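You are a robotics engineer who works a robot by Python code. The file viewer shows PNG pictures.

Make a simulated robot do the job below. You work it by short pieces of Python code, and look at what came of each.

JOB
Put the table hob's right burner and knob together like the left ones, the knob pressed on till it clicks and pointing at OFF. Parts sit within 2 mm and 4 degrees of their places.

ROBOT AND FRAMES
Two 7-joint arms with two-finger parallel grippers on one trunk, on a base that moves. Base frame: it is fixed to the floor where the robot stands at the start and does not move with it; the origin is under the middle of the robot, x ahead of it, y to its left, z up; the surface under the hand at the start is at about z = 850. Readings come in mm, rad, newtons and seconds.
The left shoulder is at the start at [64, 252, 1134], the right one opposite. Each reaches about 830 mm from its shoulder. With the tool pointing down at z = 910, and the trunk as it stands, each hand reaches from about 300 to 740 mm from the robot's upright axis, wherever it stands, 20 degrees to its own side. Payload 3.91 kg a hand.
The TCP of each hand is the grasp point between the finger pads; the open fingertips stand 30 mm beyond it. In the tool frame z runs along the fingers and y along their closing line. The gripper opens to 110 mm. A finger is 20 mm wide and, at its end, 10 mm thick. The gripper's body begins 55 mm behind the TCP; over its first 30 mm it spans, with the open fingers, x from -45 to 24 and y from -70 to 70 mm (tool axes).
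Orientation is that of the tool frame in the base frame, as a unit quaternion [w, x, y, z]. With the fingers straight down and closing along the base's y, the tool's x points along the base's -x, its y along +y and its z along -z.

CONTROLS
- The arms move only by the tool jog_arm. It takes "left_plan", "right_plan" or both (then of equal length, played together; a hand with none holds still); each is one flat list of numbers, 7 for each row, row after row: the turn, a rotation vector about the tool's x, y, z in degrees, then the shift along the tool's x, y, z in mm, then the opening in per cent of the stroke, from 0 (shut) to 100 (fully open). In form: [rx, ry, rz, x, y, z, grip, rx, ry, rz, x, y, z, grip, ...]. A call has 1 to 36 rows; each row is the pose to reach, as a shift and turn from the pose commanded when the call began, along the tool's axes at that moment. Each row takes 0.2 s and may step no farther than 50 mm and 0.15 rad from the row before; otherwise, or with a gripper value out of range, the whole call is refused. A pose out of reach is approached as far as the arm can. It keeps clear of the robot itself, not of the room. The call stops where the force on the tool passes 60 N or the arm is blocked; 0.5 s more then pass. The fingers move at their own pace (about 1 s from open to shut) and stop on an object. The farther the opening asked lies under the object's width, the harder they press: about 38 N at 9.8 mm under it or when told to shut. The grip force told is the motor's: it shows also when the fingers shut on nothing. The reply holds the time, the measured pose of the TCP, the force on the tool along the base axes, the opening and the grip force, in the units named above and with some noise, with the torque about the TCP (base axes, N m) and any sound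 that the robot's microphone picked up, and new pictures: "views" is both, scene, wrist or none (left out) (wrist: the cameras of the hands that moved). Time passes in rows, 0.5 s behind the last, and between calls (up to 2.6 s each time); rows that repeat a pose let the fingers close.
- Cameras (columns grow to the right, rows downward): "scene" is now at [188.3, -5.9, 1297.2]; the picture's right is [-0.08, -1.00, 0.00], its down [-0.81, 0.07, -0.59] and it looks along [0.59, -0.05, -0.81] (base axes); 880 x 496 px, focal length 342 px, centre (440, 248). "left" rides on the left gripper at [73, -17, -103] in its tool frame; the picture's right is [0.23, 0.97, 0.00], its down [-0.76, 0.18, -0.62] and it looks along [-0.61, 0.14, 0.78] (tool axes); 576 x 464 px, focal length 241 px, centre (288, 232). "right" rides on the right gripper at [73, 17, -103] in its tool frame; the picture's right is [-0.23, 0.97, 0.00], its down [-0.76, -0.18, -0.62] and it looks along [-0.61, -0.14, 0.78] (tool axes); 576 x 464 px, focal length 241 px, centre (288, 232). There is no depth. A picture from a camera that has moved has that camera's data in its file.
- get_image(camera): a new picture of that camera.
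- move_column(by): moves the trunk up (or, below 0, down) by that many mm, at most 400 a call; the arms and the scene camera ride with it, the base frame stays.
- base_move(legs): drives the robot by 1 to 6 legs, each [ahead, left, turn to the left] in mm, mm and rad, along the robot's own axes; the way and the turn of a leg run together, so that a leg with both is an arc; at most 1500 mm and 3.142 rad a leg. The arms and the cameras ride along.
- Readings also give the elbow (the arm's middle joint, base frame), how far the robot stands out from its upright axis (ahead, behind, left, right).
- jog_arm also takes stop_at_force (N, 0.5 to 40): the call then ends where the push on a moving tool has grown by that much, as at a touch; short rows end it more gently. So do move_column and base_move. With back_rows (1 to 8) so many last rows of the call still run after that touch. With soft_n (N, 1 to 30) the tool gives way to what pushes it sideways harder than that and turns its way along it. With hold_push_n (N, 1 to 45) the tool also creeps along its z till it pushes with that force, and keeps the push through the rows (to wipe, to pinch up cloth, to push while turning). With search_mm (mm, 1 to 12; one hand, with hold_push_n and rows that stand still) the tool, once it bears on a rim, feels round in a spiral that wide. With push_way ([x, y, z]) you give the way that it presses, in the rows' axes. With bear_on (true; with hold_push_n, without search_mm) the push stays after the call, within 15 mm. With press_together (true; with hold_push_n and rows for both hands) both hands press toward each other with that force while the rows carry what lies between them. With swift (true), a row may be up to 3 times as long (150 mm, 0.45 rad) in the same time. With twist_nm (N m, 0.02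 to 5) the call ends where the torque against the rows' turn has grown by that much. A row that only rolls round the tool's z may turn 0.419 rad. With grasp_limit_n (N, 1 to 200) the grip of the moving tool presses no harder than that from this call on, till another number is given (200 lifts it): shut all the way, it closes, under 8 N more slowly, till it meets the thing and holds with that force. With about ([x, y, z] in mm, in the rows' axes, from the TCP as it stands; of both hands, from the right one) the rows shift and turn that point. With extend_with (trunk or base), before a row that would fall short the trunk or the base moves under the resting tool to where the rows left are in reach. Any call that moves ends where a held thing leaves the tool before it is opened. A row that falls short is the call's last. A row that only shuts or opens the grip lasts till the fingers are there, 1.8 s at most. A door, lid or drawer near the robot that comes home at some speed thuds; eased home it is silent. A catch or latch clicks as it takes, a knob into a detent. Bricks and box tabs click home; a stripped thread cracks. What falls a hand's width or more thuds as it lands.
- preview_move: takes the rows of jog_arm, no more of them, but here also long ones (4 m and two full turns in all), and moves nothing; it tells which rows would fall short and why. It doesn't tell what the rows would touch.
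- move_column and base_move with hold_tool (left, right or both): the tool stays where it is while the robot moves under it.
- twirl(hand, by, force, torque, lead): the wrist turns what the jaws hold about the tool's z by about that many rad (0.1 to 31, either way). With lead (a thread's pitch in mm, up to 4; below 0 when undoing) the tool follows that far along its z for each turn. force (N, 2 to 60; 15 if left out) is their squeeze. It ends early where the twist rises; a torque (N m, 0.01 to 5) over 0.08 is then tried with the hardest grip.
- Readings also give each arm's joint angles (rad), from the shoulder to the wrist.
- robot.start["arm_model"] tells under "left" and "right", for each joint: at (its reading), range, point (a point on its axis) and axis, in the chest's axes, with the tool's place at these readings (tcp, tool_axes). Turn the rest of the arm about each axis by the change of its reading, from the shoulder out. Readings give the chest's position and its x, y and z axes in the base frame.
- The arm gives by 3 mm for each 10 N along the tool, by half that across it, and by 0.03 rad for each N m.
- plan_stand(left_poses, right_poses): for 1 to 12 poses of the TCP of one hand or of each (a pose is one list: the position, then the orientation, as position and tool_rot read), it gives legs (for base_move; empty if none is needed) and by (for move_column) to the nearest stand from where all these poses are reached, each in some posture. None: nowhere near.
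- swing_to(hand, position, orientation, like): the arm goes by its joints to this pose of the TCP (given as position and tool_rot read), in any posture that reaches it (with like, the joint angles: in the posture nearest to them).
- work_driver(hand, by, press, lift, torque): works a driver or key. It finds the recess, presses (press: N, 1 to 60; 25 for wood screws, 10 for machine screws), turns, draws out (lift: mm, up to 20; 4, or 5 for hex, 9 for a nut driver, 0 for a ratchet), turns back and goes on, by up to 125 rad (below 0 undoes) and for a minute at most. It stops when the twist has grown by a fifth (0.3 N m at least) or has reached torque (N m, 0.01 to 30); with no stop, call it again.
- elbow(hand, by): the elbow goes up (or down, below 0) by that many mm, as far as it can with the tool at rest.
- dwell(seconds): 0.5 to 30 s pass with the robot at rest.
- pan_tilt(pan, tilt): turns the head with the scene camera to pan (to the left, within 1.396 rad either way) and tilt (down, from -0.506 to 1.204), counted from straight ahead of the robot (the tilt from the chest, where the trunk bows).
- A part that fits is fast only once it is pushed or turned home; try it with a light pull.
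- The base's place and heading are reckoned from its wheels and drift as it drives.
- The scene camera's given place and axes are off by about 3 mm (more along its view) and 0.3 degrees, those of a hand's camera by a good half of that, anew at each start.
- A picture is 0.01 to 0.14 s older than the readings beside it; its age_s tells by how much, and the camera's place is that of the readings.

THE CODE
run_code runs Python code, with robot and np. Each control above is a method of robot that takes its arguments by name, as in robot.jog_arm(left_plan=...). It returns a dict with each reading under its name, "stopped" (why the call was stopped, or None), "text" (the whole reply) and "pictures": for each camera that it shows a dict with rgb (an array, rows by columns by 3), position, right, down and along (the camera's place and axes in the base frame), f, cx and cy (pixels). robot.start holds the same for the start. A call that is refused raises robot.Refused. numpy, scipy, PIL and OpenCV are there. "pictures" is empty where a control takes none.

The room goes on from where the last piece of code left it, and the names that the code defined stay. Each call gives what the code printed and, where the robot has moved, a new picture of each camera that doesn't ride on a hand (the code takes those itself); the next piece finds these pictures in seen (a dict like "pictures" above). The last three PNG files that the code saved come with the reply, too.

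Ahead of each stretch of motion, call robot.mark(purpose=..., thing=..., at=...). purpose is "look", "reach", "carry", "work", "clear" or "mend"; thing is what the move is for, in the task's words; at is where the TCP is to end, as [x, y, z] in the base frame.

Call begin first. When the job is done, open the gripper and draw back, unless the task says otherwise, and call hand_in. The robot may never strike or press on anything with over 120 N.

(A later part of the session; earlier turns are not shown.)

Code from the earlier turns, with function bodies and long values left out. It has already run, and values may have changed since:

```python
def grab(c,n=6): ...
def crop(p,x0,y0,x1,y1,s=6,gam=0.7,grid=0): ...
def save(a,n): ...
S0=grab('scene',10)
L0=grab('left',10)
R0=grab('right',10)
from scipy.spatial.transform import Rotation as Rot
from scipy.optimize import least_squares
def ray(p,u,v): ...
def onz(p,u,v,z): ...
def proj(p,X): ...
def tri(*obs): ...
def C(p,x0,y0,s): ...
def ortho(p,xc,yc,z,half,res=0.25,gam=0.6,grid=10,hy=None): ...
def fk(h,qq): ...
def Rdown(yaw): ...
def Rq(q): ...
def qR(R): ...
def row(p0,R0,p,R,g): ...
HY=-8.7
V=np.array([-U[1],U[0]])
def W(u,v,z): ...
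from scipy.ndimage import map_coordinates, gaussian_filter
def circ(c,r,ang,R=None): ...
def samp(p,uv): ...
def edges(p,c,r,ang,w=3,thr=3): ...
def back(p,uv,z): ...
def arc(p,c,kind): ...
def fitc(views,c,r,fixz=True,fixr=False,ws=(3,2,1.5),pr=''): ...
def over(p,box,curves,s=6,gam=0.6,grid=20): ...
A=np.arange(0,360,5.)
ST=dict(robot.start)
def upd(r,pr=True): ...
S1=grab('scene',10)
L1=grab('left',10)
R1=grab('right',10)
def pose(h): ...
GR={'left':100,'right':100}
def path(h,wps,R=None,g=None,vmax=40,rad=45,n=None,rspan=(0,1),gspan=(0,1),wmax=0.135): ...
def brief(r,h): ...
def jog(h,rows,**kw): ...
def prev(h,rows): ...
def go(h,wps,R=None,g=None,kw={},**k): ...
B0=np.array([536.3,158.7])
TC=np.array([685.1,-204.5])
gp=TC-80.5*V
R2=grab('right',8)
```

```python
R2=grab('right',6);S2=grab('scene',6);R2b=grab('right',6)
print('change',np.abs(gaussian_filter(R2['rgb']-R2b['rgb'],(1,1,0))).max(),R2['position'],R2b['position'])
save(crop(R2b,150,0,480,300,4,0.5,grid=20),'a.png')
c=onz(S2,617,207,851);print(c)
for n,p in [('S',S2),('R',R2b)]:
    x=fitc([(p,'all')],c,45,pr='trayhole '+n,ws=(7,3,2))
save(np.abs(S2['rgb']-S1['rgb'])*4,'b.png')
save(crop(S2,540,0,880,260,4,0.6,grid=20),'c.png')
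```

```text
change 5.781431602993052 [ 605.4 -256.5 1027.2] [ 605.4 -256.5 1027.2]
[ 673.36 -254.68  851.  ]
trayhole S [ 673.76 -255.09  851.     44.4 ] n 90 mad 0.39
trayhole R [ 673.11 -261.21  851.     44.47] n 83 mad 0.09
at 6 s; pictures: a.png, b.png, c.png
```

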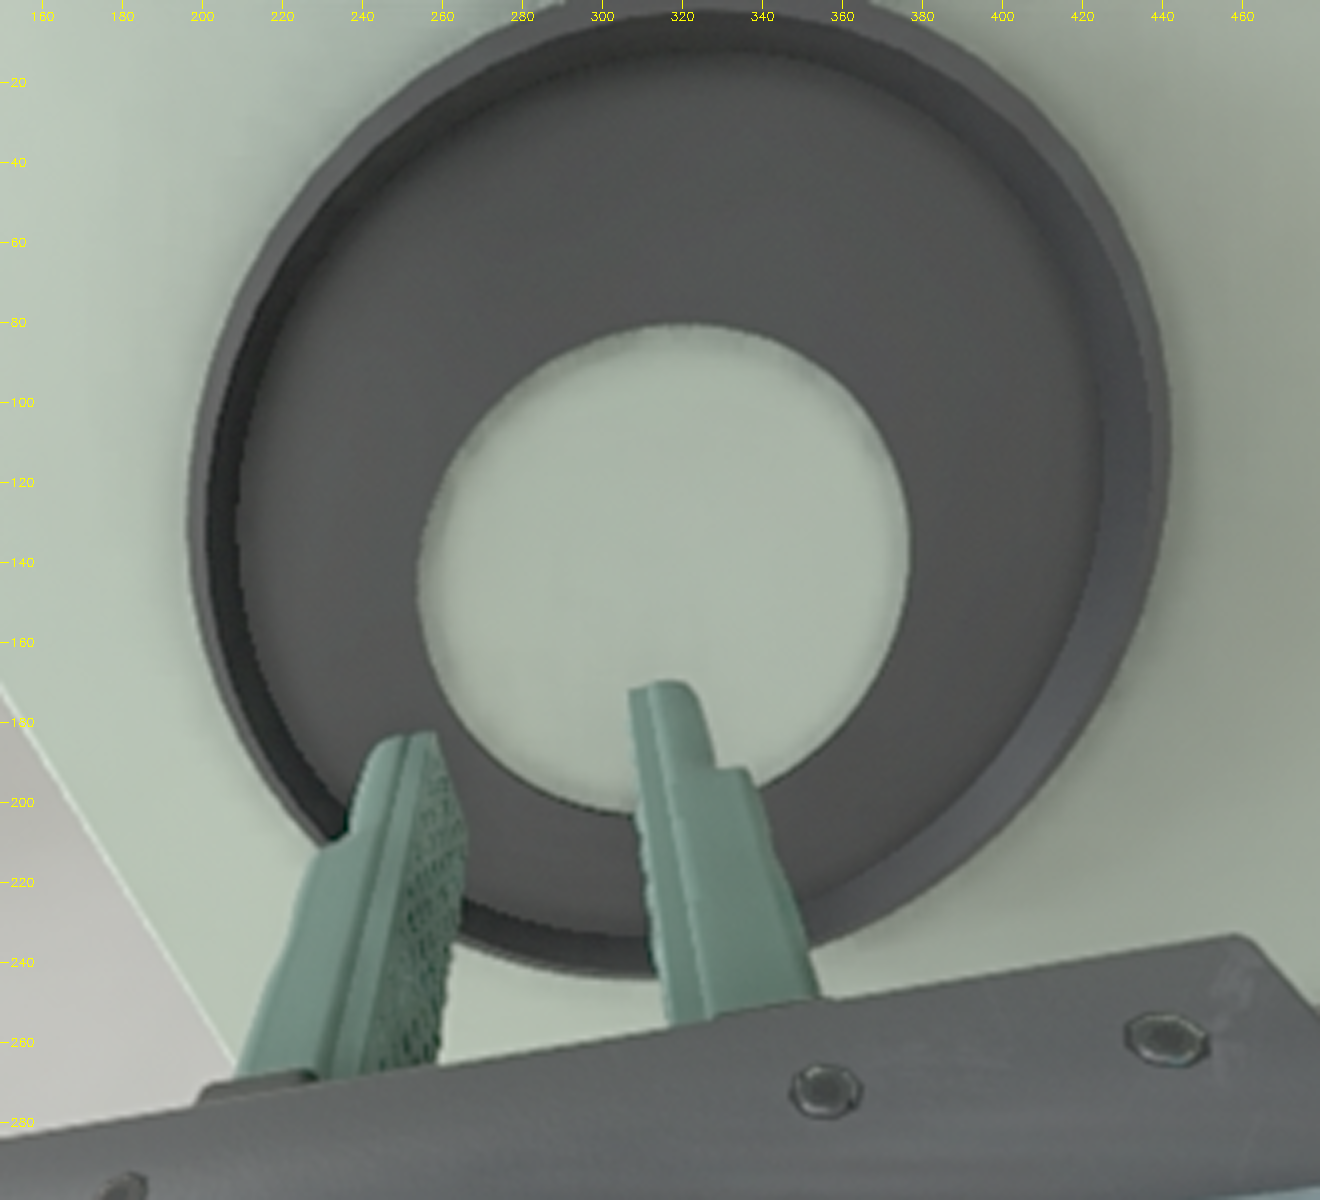

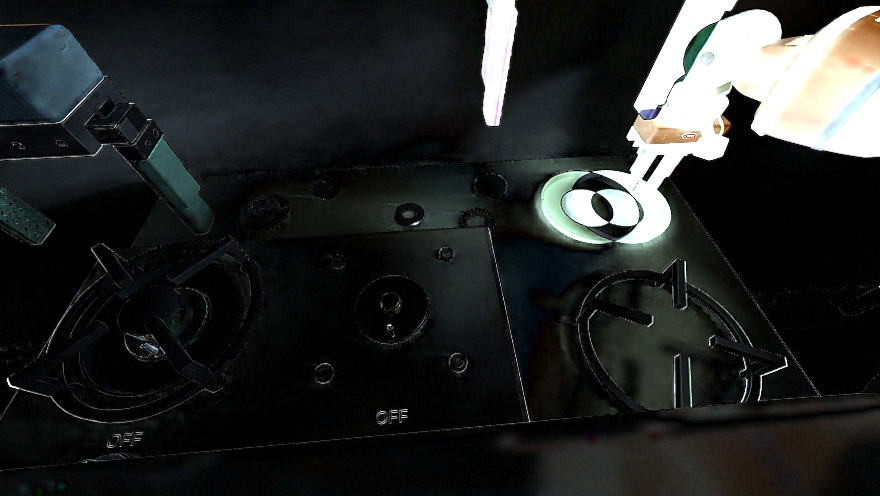

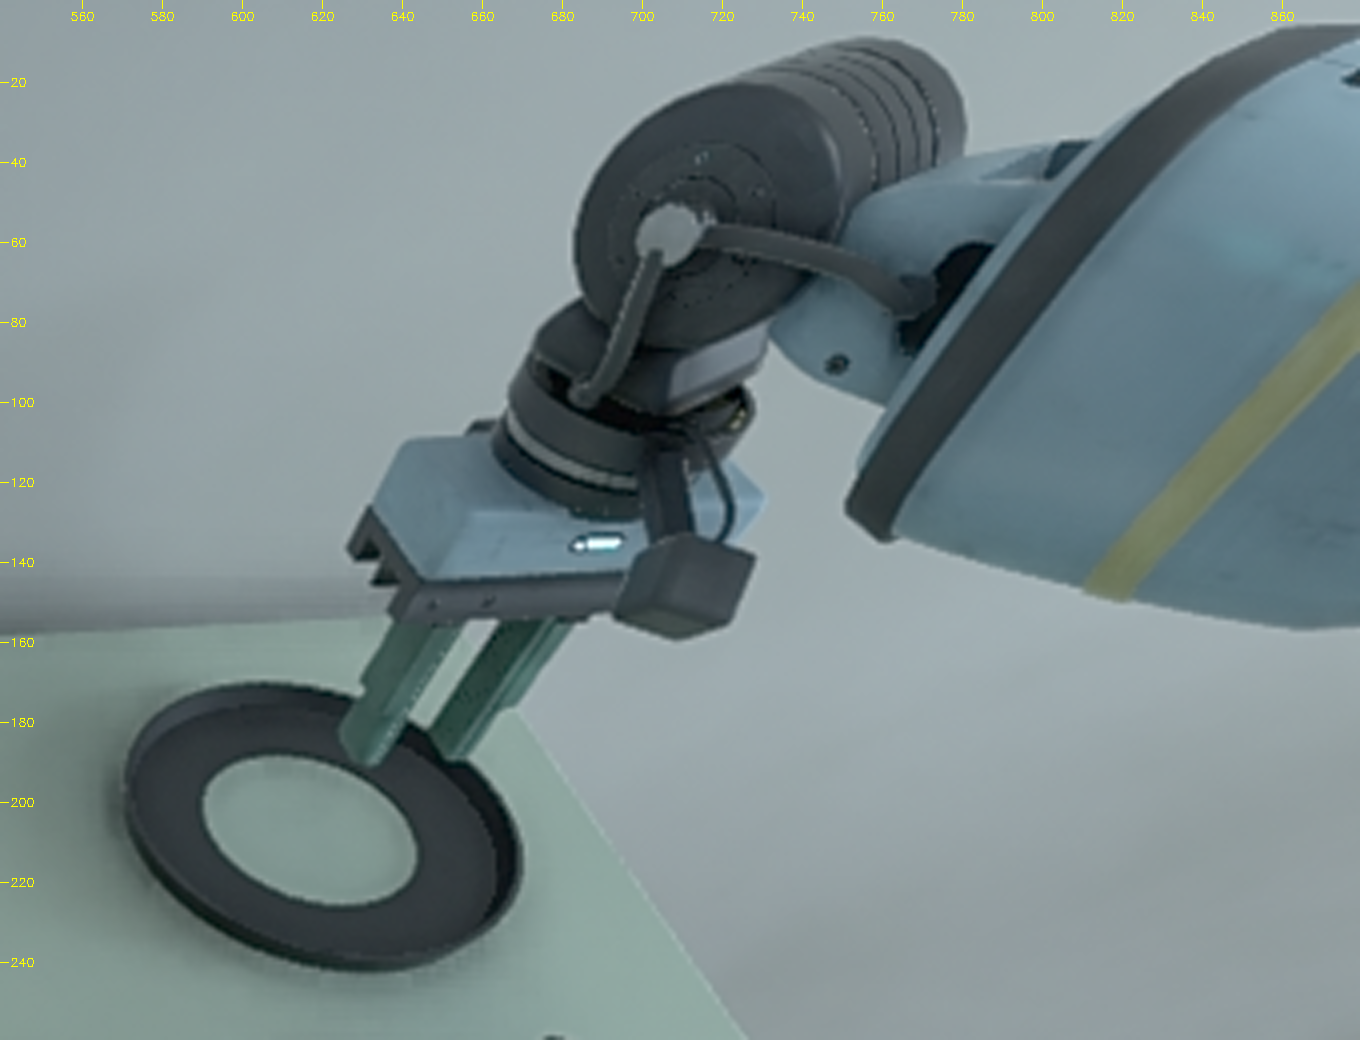

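```python
print(S1['position'],S1['along']*1000,S1['right']*1000);print(S2['position'],S2['along']*1000,S2['right']*1000)
def intool(p,P_,R_):
    q=dict(p);q['position']=R_.inv().apply(p['position']-P_)
    for k in('right','down','along'): q[k]=R_.inv().apply(p[k])
    return q
for n,p,h,s in[('R0',R0,'right',robot.start),('L0',L0,'left',robot.start),('R2',R2,'right',ST)]:
    q=intool(p,np.array(s[h+'_position']),Rq(s[h+'_tool_rot']));print(n,q['position'],q['right']*1000,q['down']*1000,q['along']*1000)
def fingers(w,z0=-40):
    out=[]
    for sgn in(-1,1):
        y=sgn*w/2
        out.append(np.vstack([np.linspace([10,y,z0],[10,y,30],30),np.linspace([10,y,30],[-10,y,30],12),np.linspace([-10,y,30],[-10,y,z0],30)]))
    return out
qR0=intool(R0,np.array(robot.start['right_position']),Rq(robot.start['right_tool_rot']))
qL0=intool(L0,np.array(robot.start['left_position']),Rq(robot.start['left_tool_rot']))
qR2=intool(R2b,*pose('right'))
save(over(qR0,(150,140,440,260),fingers(110),6),'a.png')
save(over(qL0,(140,140,430,260),fingers(110),6),'b.png')
save(over(qR2,(210,150,360,270),fingers(29.2),9),'c.png')
```

```text
[ 342.3  145.1 1297.3] [ 572.7 -136.1 -808.4] [-231.6 -972.8   -0.3]
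[ 343.2  145.3 1296.7] [ 572.3 -136.2 -808.7] [-231.5 -972.8    0. ]
R0 [  70.93   15.07 -104.07] [-226.95  973.86   -2.25] [-761.56 -178.83 -623.06] [-607.08 -139.65  782.22]
L0 [  73.23  -17.25 -103.7 ] [226.65 973.96   0.5 ] [-760.86  177.28 -624.2 ] [-608.08  141.18  781.3 ]
R2 [  73.82   16.06 -103.21] [-228.09  973.69   -1.69] [-759.67 -178.93 -625.26] [-609.14 -141.34  780.44]
at 6 s; pictures: a.png, b.png, c.png
```

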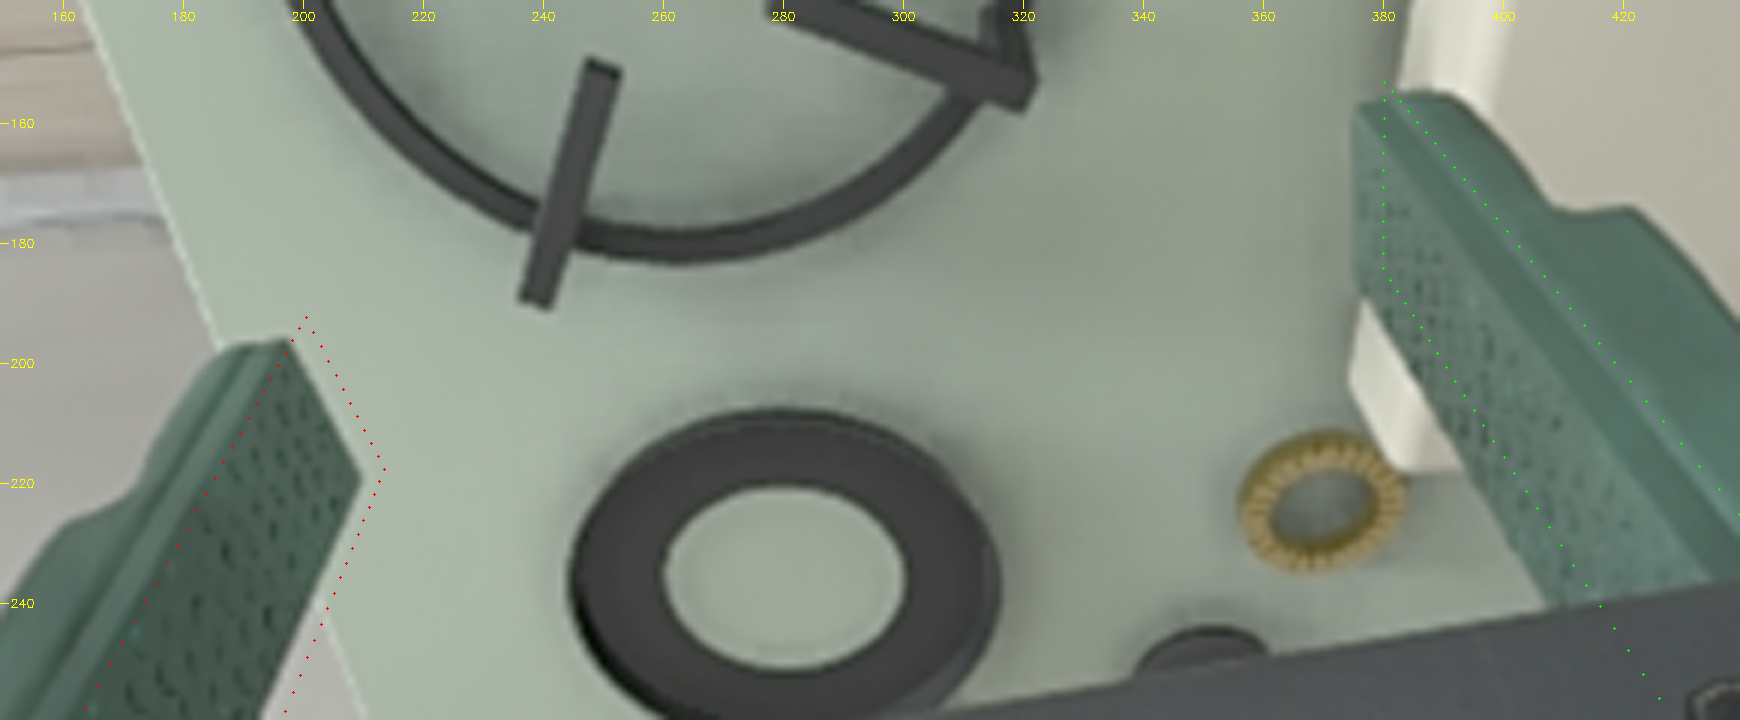

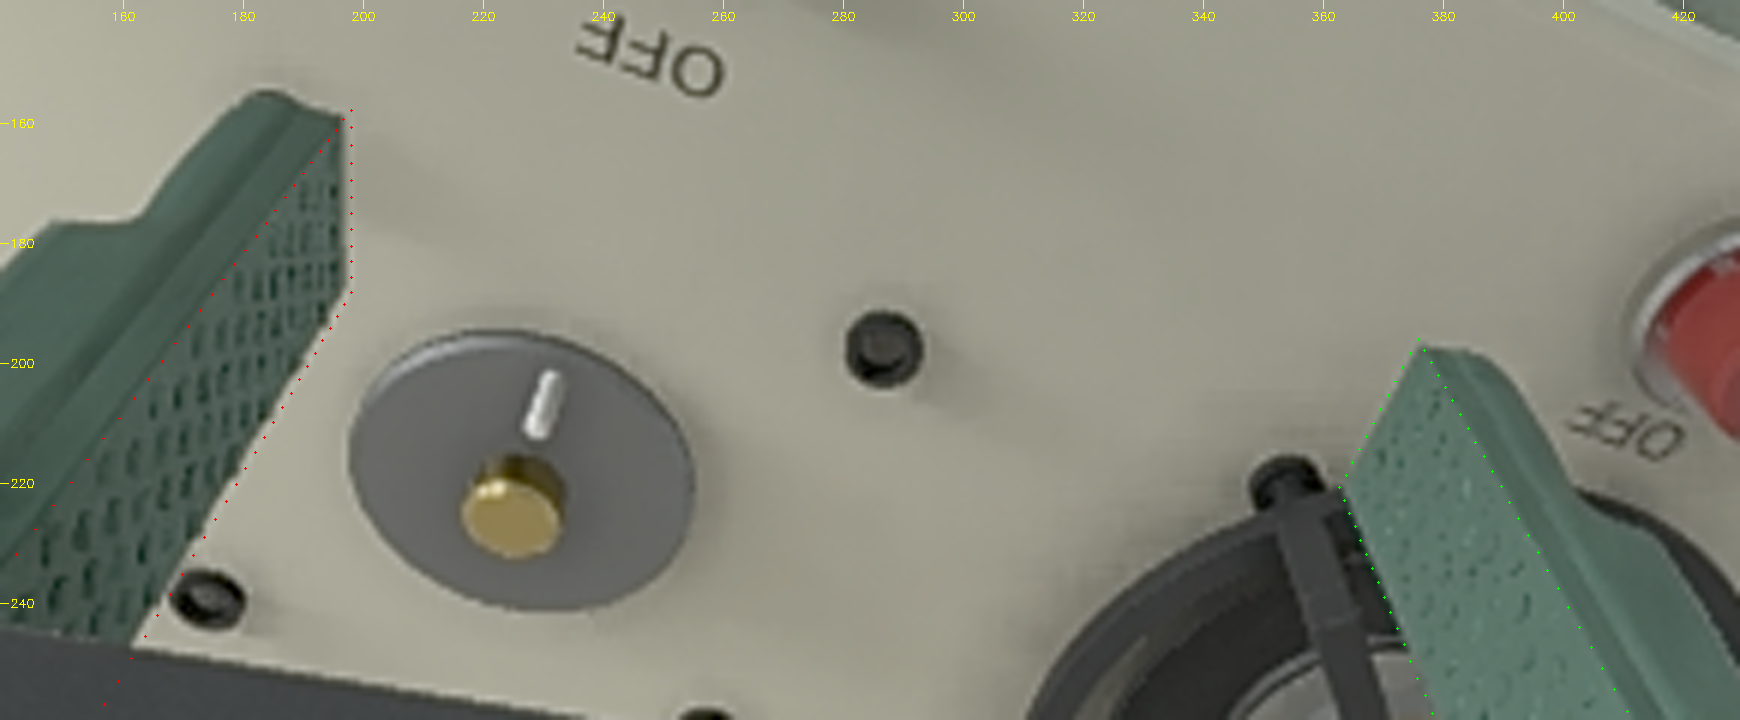

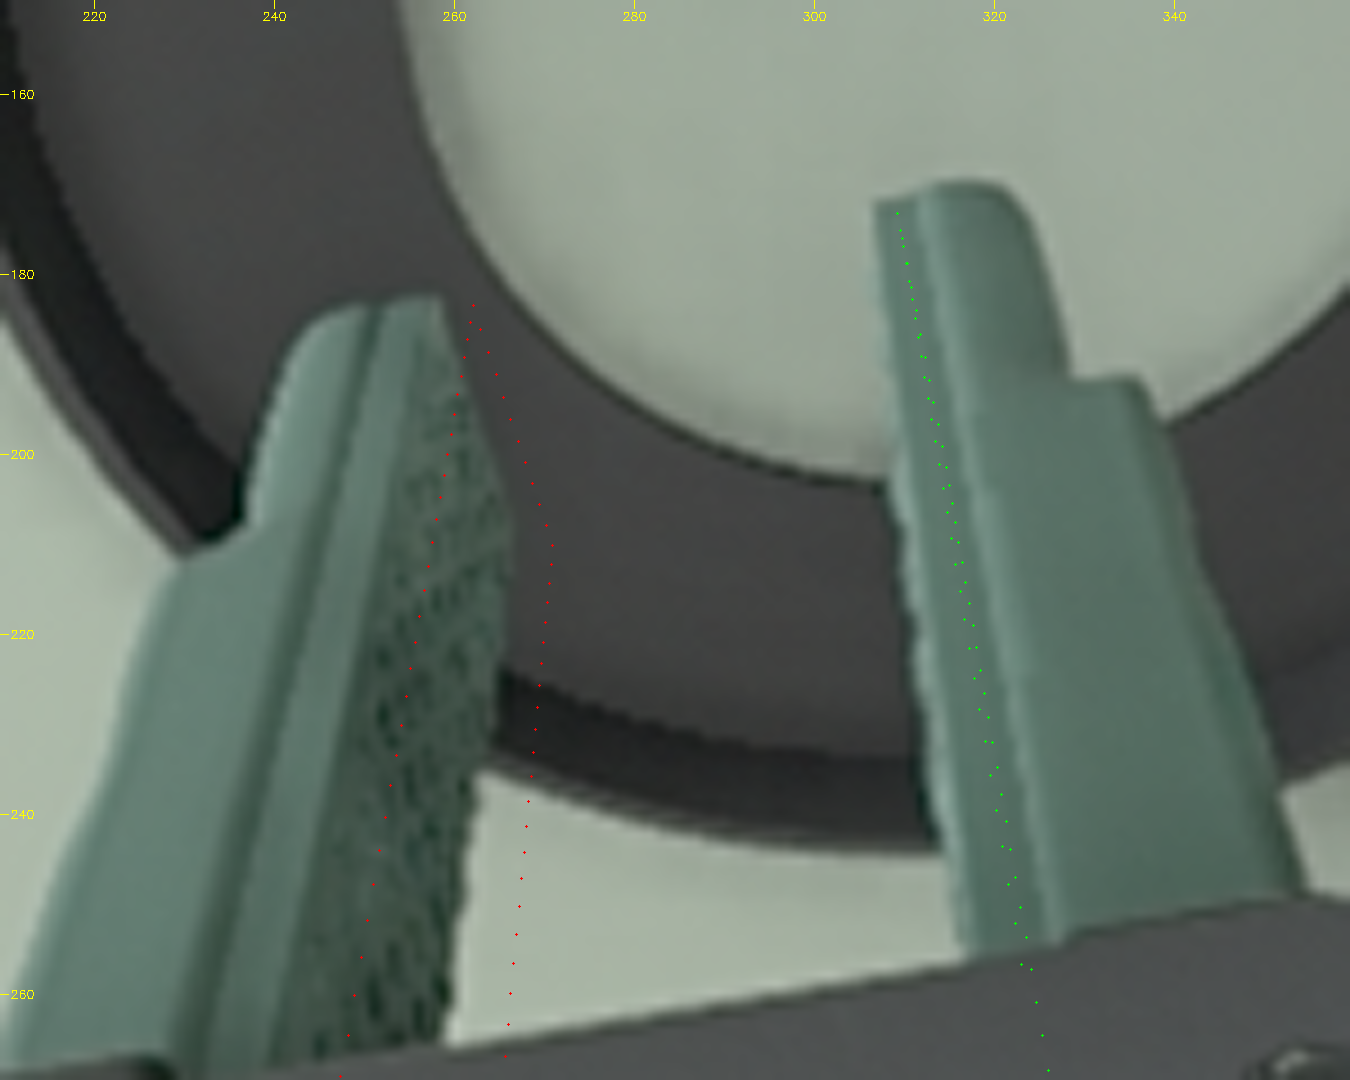

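```python
def mount(h):
    sg=1 if h=='right' else -1;d=np.array([73,17*sg])/np.hypot(73,17);s,c=0.6242,np.sqrt(1-0.6242**2)
    al=np.array([-d[0]*s,-d[1]*s,c]);ri=np.array([-d[1],d[0],0]);return np.array([73.,17*sg,-103.]),np.c_[ri,np.cross(al,ri),al]
def toolpose(p,h):
    t,M=mount(h);R_=Rot.from_matrix(np.c_[p['right'],p['down'],p['along']]@M.T);return p['position']-R_.apply(t),R_
def camtool(p,h,x):
    t,M=mount(h);M=Rot.from_rotvec(x[3:6],degrees=True).as_matrix()@M;q=dict(p);q.update(position=t+x[:3],right=M[:,0],down=M[:,1],along=M[:,2]);return q
def ledges(p,a,b,n=20,w=3,thr=3):
    P_=np.linspace(a,b,n);uv=proj(p,P_);t=uv[-1]-uv[0];t/=np.linalg.norm(t);nn=np.array([t[1],-t[0]])
    s=np.arange(-w,w+.01,.1);G=uv[:,None]+s[None,:,None]*nn
    g=gaussian_filter(np.linalg.norm(samp(p,G+.6*nn)-samp(p,G-.6*nn),axis=-1),(0,3),mode='nearest');i=g.argmax(1);ok=(i>0)&(i<len(s)-1)&(g.max(1)>thr)
    return (uv+s[i][:,None]*nn)[ok]
def ldist(p,a,b,e):
    uv=proj(p,np.array([a,b],float));t=uv[1]-uv[0];t/=np.linalg.norm(t);return (e-uv[0])@np.array([t[1],-t[0]])
CAL={}
for h,ims,x in[('right',[R0,R1],np.array([0,1.2,0,0,0,0,0.])),('left',[L0,L1],np.array([0,.3,0,0,0,0,0.]))]:
    def segs(x): return [s for y in(-55-x[6],55+x[6]) for s in(([8,y,30],[-8,y,30]),([-10,y,27],[-10,y,-5]),([10,y,27],[10,y,-15]))]
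    for w in(2.5,1.5):
        E=[[ledges(camtool(p,h,x),a,b,w=w,thr=2) for a,b in segs(x)] for p in ims]
        f=lambda x:np.r_[np.concatenate([ldist(camtool(p,h,x),a,b,e) for p,ee in zip(ims,E) for (a,b),e in zip(segs(x),ee)])/1.5,x[:3]/1.5,x[3:6]/0.17,x[6]/0.2]
        s=least_squares(f,x,loss='soft_l1');x=s.x
    print(h,x,[np.round(np.median(ldist(camtool(ims[0],h,x),a,b,e)),2) for (a,b),e in zip(segs(x),E[0])]);CAL[h]=x
def fix(p,h):
    raw=p.get('raw',p);P_,R_=toolpose(raw,h);q=camtool(raw,h,CAL[h]);q['position']=P_+R_.apply(q['position'])
    for k in('right','down','along'): q[k]=R_.apply(q[k])
    q['raw']=raw;q['P']=P_;q['R']=R_;return q
def rpy(R_): return (R_*Rdown(0).inv()).as_euler('xyz',degrees=True)
for n,p,h in[('R0',R0,'right'),('R1',R1,'right'),('R2',R2b,'right'),('L0',L0,'left'),('L1',L1,'left')]:
    P_,R_=toolpose(p,h);print(n,P_,rpy(R_))
r2=fix(R2b,'right');r1=fix(R1,'right');l1=fix(L1,'left')
for z in (848,850,852,854):
    fitc([(r2,'all')],[673.1,-261.2,z],44.5,pr='hole')
for z in (858,860,862,864):
    fitc([(r2,'all')],[673.1,-261.2,z],82,pr='rim',ws=(5,2,1.5))
```

```text
right [-0.62  1.2  -1.45 -0.13 -0.06  0.06  0.12] [np.float64(-0.07), np.float64(-0.4), np.float64(0.3), np.float64(-0.19), np.float64(0.36), np.float64(-0.13)]
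left [ 0.12 -0.41 -0.01 -0.12 -0.03  0.04  0.22] [np.float64(-0.18), np.float64(-0.51), np.float64(0.61), np.float64(0.15), np.float64(0.07), np.float64(-0.15)]
R0 [ 415.96 -124.39 1179.05] [ 0.26  0.06 -0.12]
R1 [ 548.93   -5.69 1178.05] [ 0.21  0.07 -8.9 ]
R2 [ 675.   -283.99  924.11] [ 0.18  0.03 -8.68]
L0 [ 371.28  222.49 1127.1 ] [-0.02 -0.01  0.1 ]
L1 [ 558.04  344.49 1126.83] [-0.    0.05 -8.69]
hole [ 675.89 -259.9   848.     45.63] n 84 mad 0.10
hole [ 675.12 -259.85  850.     45.13] n 84 mad 0.09
hole [ 674.35 -259.8   852.     44.62] n 84 mad 0.09
hole [ 673.58 -259.75  854.     44.12] n 84 mad 0.09
rim [ 676.85 -261.55  858.     83.79] n 50 mad 0.25
rim [ 675.93 -259.77  860.     84.15] n 73 mad 0.09
rim [ 675.09 -259.71  862.     83.15] n 73 mad 0.10
rim [ 674.28 -259.66  864.     82.15] n 73 mad 0.09
at 6 s; pictures: none, as the robot has not moved
```

```python
TC=np.array([674.8,-259.8])
a1=fitc([(r2,np.arange(60,300,3.))],[*TC,862],80,pr='rim inner',ws=(2,1.5,1.5))
a2=fitc([(r2,np.arange(170,340,3.))],[*TC,852],76,pr='floor edge',ws=(3,2,1.5))
e=edges(r2,[*TC,852],76,np.arange(170,340,10.),3,2);print(np.linalg.norm(back(r2,e,852)[:,:2]-TC,axis=1))
save(over(r2,(150,0,480,300),[circ([*TC,862],83,A),circ([*TC,862],80,A),circ([*TC,852],76,A),circ([*TC,852],45,A),circ([*TC,850],45,A)],4,0.5),'a.png')
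c=[686.4,-201]
save(over(S0,(465,128,575,210),[circ([*c,862],83,A[::2]),circ([*c,850],79,A[::2]),circ([*c,852],76,A[::2]),circ([*c,852],45,A[::2])],12,0.45),'b.png')
```

```text
rim inner [ 675.07 -259.76  862.     80.14] n 71 mad 0.06
floor edge [ 675.43 -260.36  852.     76.9 ] n 51 mad 0.13
[75.2  76.66 76.78 77.17 76.85 77.38 77.57 77.6  77.24 75.19 76.   77.68 77.98 77.67]
at 6 s; pictures: a.png, b.png
```

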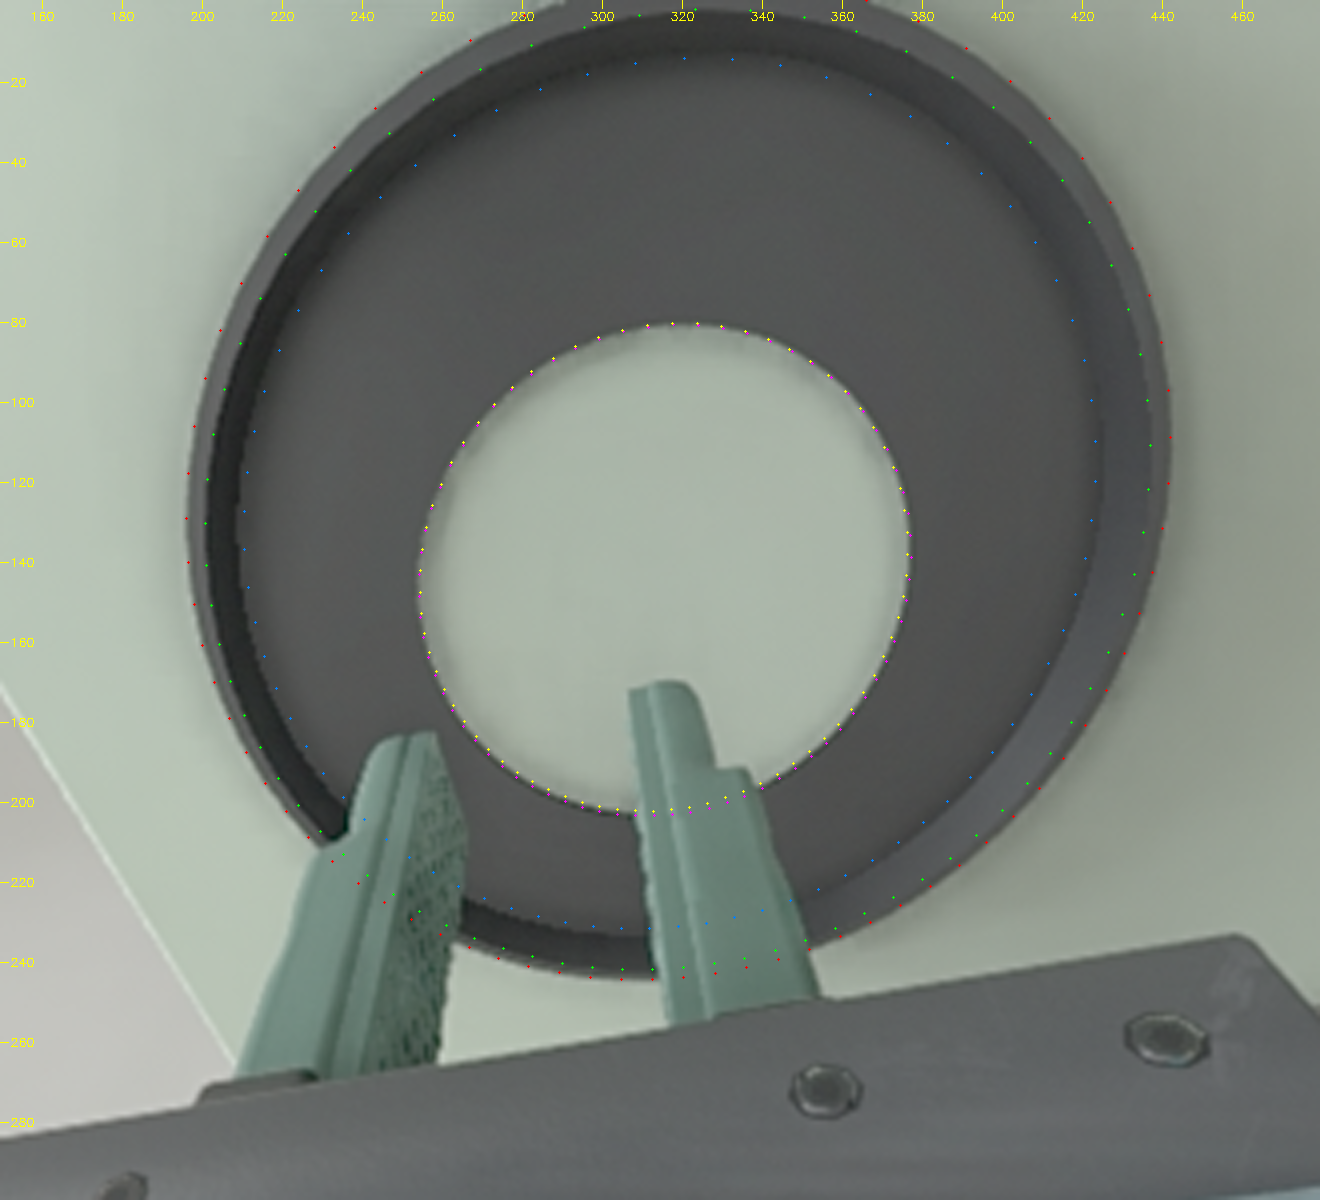

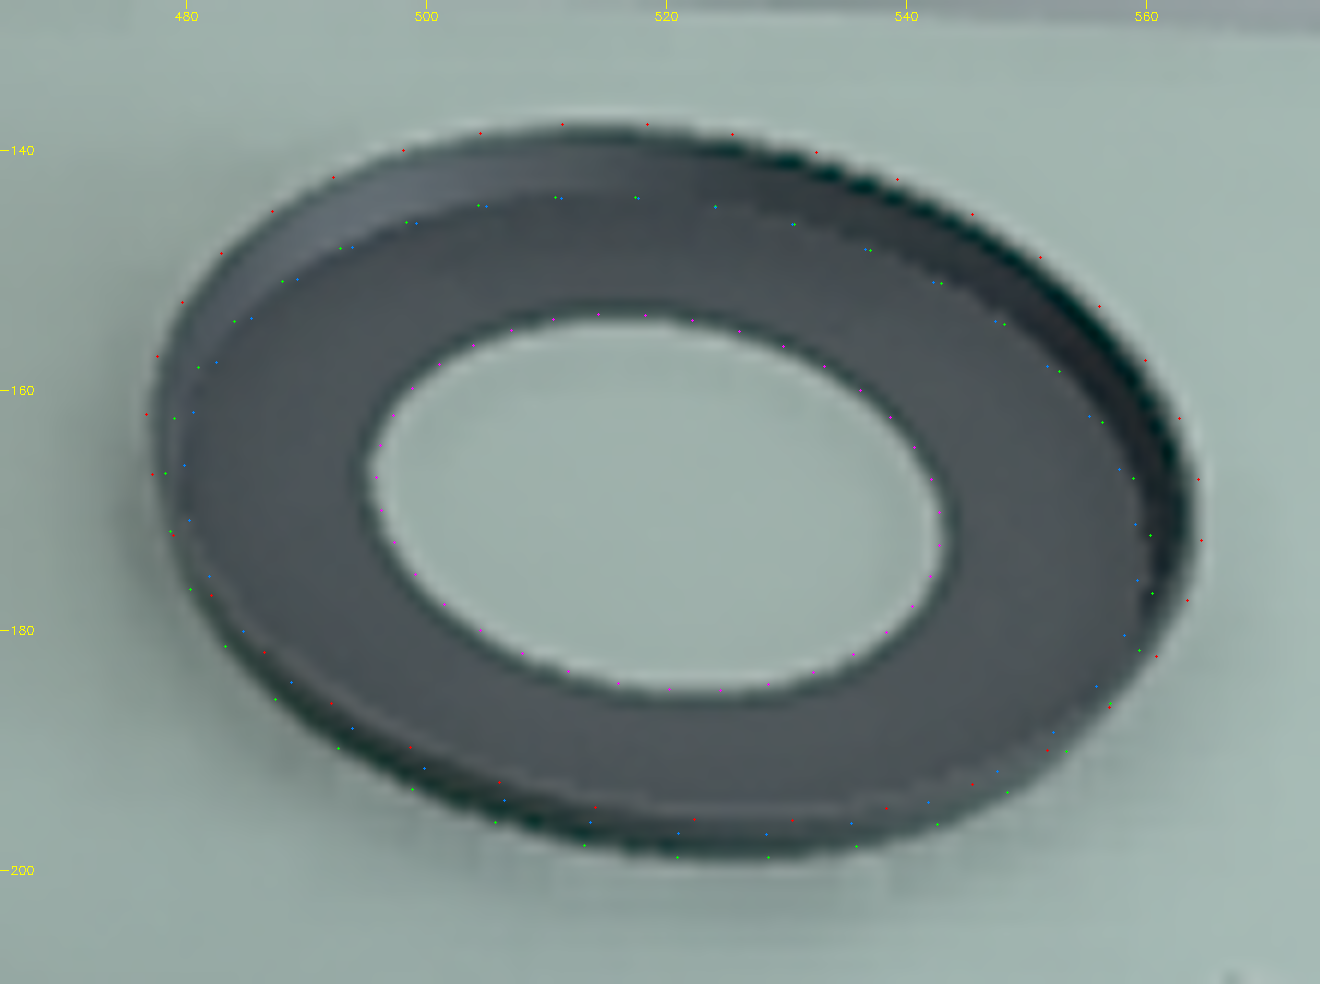

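```python
def pose(h): return toolpose(robot.get_image(camera=h)['pictures'][h],h)
def look(h,n=6): return fix(grab(h,n),h)
def dirv(a): return np.array([np.cos(np.radians(a)),np.sin(np.radians(a)),0])
yaw=-20;Rt=Rot.from_rotvec(dirv(yaw)*np.radians(14))*Rdown(yaw);zt=Rt.apply([0,0,1]);print(zt)
tip=np.array([*TC,854.5])+79.4*dirv(yaw-90);pg=tip-30*zt;print(pg)
robot.mark(purpose='reach',thing='drip tray',at=list(pg))
go('right',[pg-35*zt,pg-14*zt],Rt,13,rad=25)
r3=look('right')
fitc([(r3,'all')],[*TC,851],45,pr='hole');fitc([(r3,'all')],[*TC,862],83,pr='rim')
fitc([(r3,'all'),(r2,'all')],[*TC,851],45,fixz=False,pr='hole');fitc([(r3,'all'),(r2,'all')],[*TC,862],83,fixz=False,pr='rim')
save(over(r3,(0,0,576,300),[circ([*TC,862],83,A),circ([*TC,851],45,A)],3,0.6),'a.png')
```

```text
[ 0.08  0.23 -0.97]
[ 645.16 -341.23  883.61]
right p [ 643.01 -344.82  898.91] rpy [ 13.91  -0.06 -20.06] F [-0.5, -1.2, 0.1] M [0.01, 0.03, -0.03] w 16.2 gf 0.0 q [1.951, 1.082, -1.585, 1.318, -1.367, 1.367, -2.742] stop None
    right joints allow a turn about the tool's z of [5.76, -0.175]
hole [ 673.29 -260.59  851.     44.6 ] n 90 mad 0.14
rim [ 673.69 -260.12  862.     83.37] n 67 mad 0.06
hole [ 675.58 -259.73  848.29   45.43] n 161 mad 0.23
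rim [ 675.72 -259.71  860.24   84.04] n 123 mad 0.18
at 8 s; pictures: scene, a.png
```

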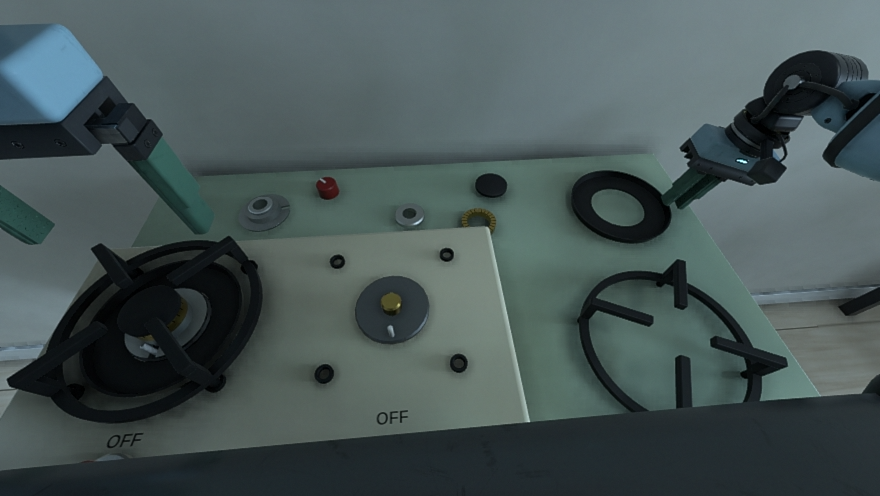

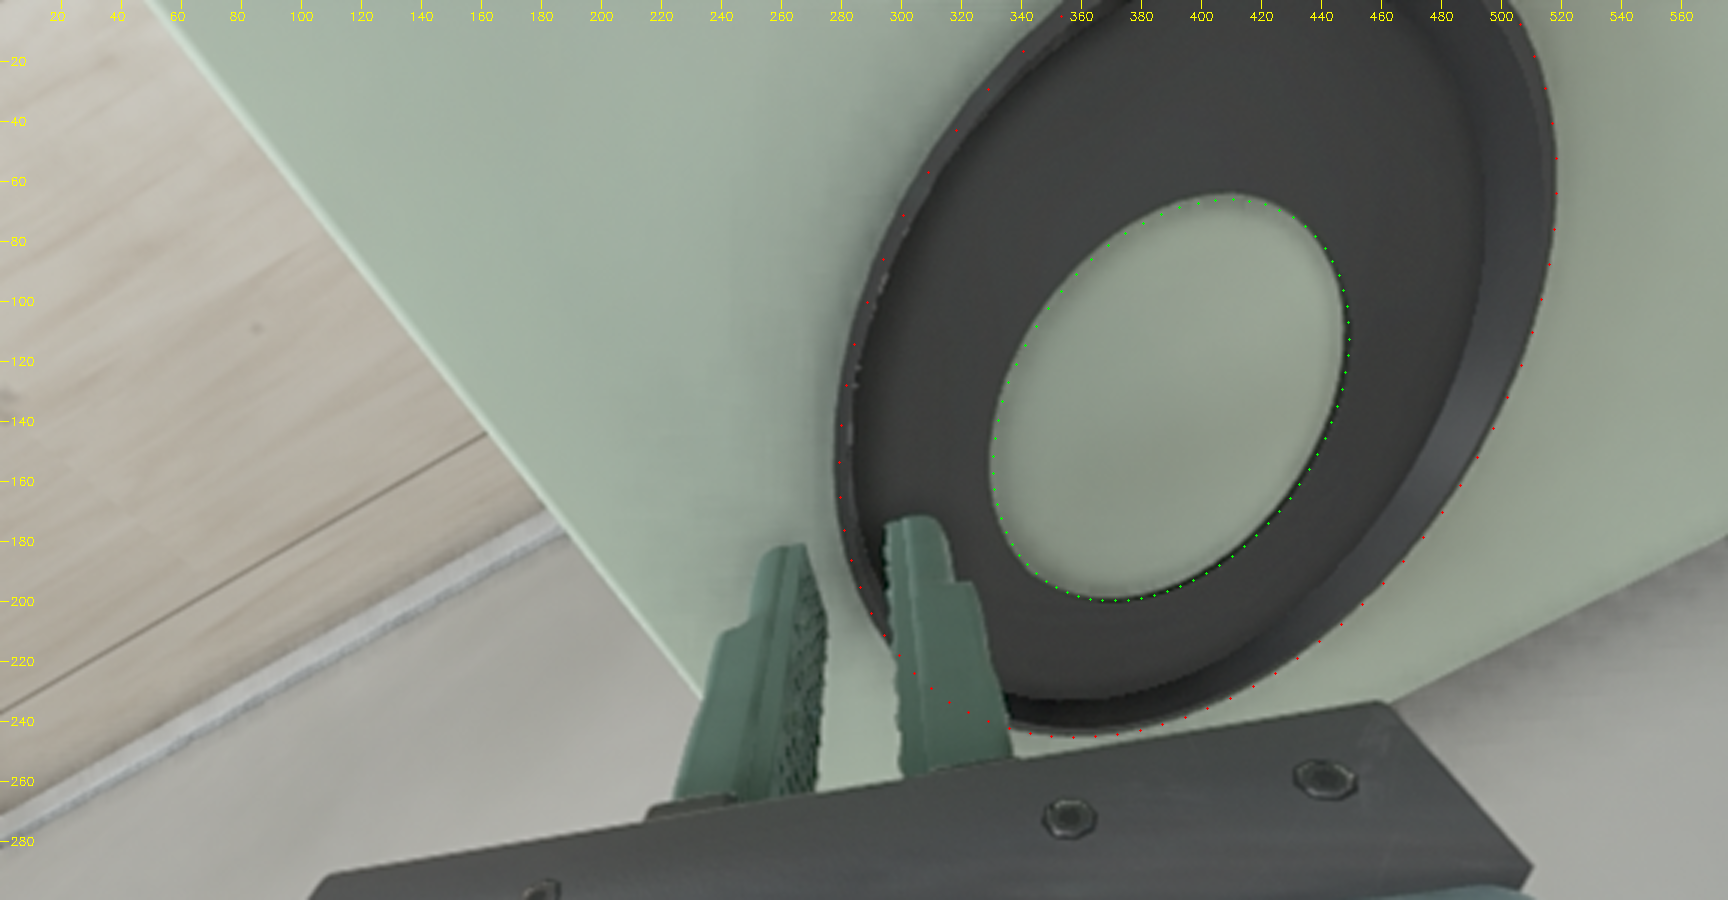

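```python
go('right',[pg-[0,0,0.3]],Rt,13,n=3,kw=dict(stop_at_force=5))
jog('right',[[0,0,0,0,0,0,0]]*2)
r4=look('right')
fitc([(r4,'all')],[*TC,849.5],45,pr='hole');fitc([(r4,'all')],[*TC,861],83,pr='rim')
save(over(r4,(0,0,576,300),[circ([*TC,861],83.5,A),circ([*TC,849.5],45,A)],3,0.6),'a.png')
```

```text
right p [ 645.98 -342.23  883.92] rpy [ 13.81  -0.08 -20.08] F [-0.9, -2.1, 3.0] M [-0.08, 0.08, -0.02] w 16.3 gf 0.4 q [1.948, 1.068, -1.627, 1.307, -1.358, 1.323, -2.747] stop None
    right joints allow a turn about the tool's z of [5.76, -0.175]
right p [ 645.96 -341.84  884.61] rpy [ 13.58  -0.1  -20.09] F [1.4, 1.0, 2.2] M [-0.1, 0.05, 0.01] w 3.6 gf 37.8 q [1.948, 1.066, -1.628, 1.309, -1.36, 1.323, -2.744] stop None
    left_mean force [0.26, -0.13, 0.3]
    right_mean force [-0.38, -0.19, 2.27]
    right joints allow a turn about the tool's z of [5.76, -0.175]
hole [ 680.22 -261.1   849.5    44.81] n 43 mad 0.25
rim [ 676.2  -259.6   861.     83.39] n 21 mad 0.19
at 10 s; pictures: scene, a.png
```

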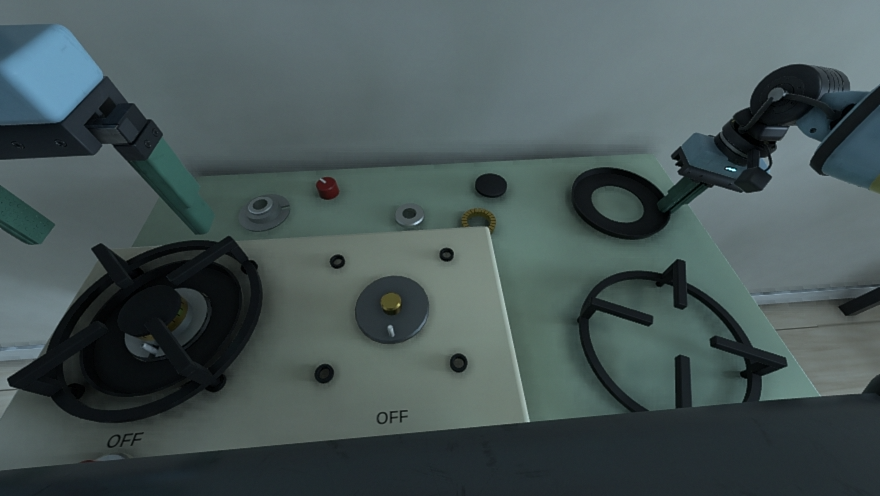

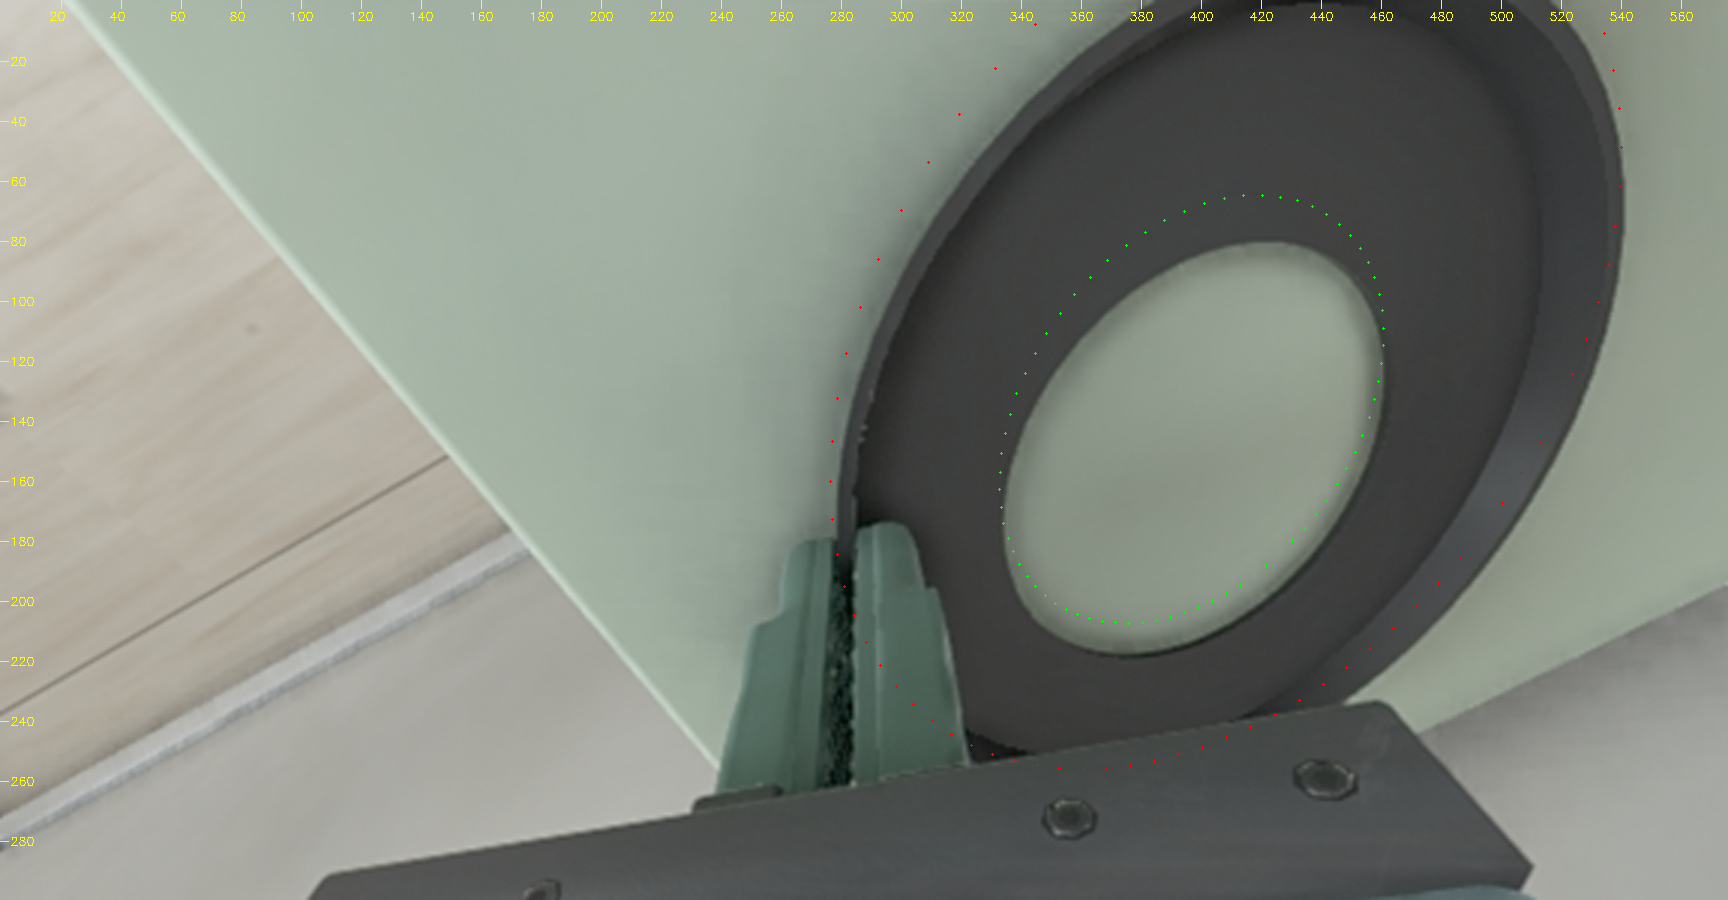

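```python
def tocam(p,P_,R_):
    samp(p,np.zeros((1,2)));return intool(p,np.asarray(P_,float),R_)
def fit5(ps,circles,c,tilt=(0,0),ws=(4,2.5,1.5),pr='',ptilt=None,pz=None):
    x=np.array([*c,*tilt],float);x0=x.copy()
    def cam(p,x): return tocam(p,x[:3],Rot.from_rotvec([x[3],x[4],0],degrees=True))
    for w in ws:
        E=[]
        for p in ps:
            q=cam(p,x)
            for r,z,k in circles: E.append((p,r,z,edges(q,[0,0,z],r,arc(q,[0,0],k),w)))
        def res(x):
            o=[np.linalg.norm(back(cam(p,x),e,z)[:,:2],axis=1)-r for p,r,z,e in E]
            return np.concatenate(o)
        def res2(x):
            f=res(x);f=np.sign(f)*0.3*np.sqrt(np.log1p((f/0.3)**2))
            return np.r_[f,(x[3:]-x0[3:])/(ptilt or 1e3),(x[2]-x0[2])/(pz or 1e3)]
        x=least_squares(res2,x).x
    if pr: print(pr,x,'n',len(res(x)),'mad %.2f'%np.median(abs(res(x))),[round(float(np.median(np.linalg.norm(back(cam(p,x),e,z)[:,:2],axis=1)-r)),2) for p,r,z,e in E if len(e)])
    return x
def curves5(x,circles,ang=A):
    R_=Rot.from_rotvec([x[3],x[4],0],degrees=True);return [x[:3]+R_.apply(circ([0,0,z],r,ang)) for r,z,k in circles]
TRAY=[(83,12,'all'),(80,12,'all'),(45,0,'far'),(45,1.5,'near')]
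fit5([r2],TRAY,[*TC,850],pr='r2');fit5([r3],TRAY,[*TC,850],pr='r3')
x=fit5([r4],TRAY,[682,-261,851],ws=(8,4,2,1.5),pr='r4')
off=r4['P']-x[:3];print(off)
tp=np.array([*B0,960])+off
robot.mark(purpose='carry',thing='drip tray',at=list(np.array([*B0,917])+off))
p=r4['P']
go('right',[p+[-5,10,125],tp+[0,0,12],tp],Rt,0,rad=70,vmax=36)
r5=look('right');S5=grab('scene',6)
x=fit5([r5],TRAY,r5['P']-off,x[3:],ws=(8,4,2,1.5),pr='r5')
save(over(r5,(200,0,576,300),curves5(x,TRAY)+[circ([*B0,921],44,A)],4,0.6),'a.png')
```

```text
r2 [ 674.94 -259.88  850.3     0.32   -0.13] n 228 mad 0.06 [-0.04, 0.0, 0.01, 0.06]
r3 [ 673.39 -260.51  850.53    0.16    0.08] n 209 mad 0.10 [0.03, 0.03, -0.13, 0.01]
r4 [ 680.81 -263.72  852.86    1.     -0.45] n 194 mad 0.14 [0.04, 0.08, -0.29, -0.1]
[-34.85 -78.12  31.76]
right p [500.31  79.02 994.26] rpy [ 14.26   0.34 -19.83] F [-1.1, -0.2, -2.2] M [-0.11, 0.06, 0.02] w 3.6 gf 37.5 q [2.185, 0.552, -1.578, 2.269, -1.51, 1.309, -1.222] stop None
    right joints allow a turn about the tool's z of [4.189, -1.745]
r5 [534.54 157.62 963.88   1.73  -0.23] n 190 mad 0.13 [0.04, 0.08, -0.22, -0.01]
at 13 s; pictures: scene, a.png
```

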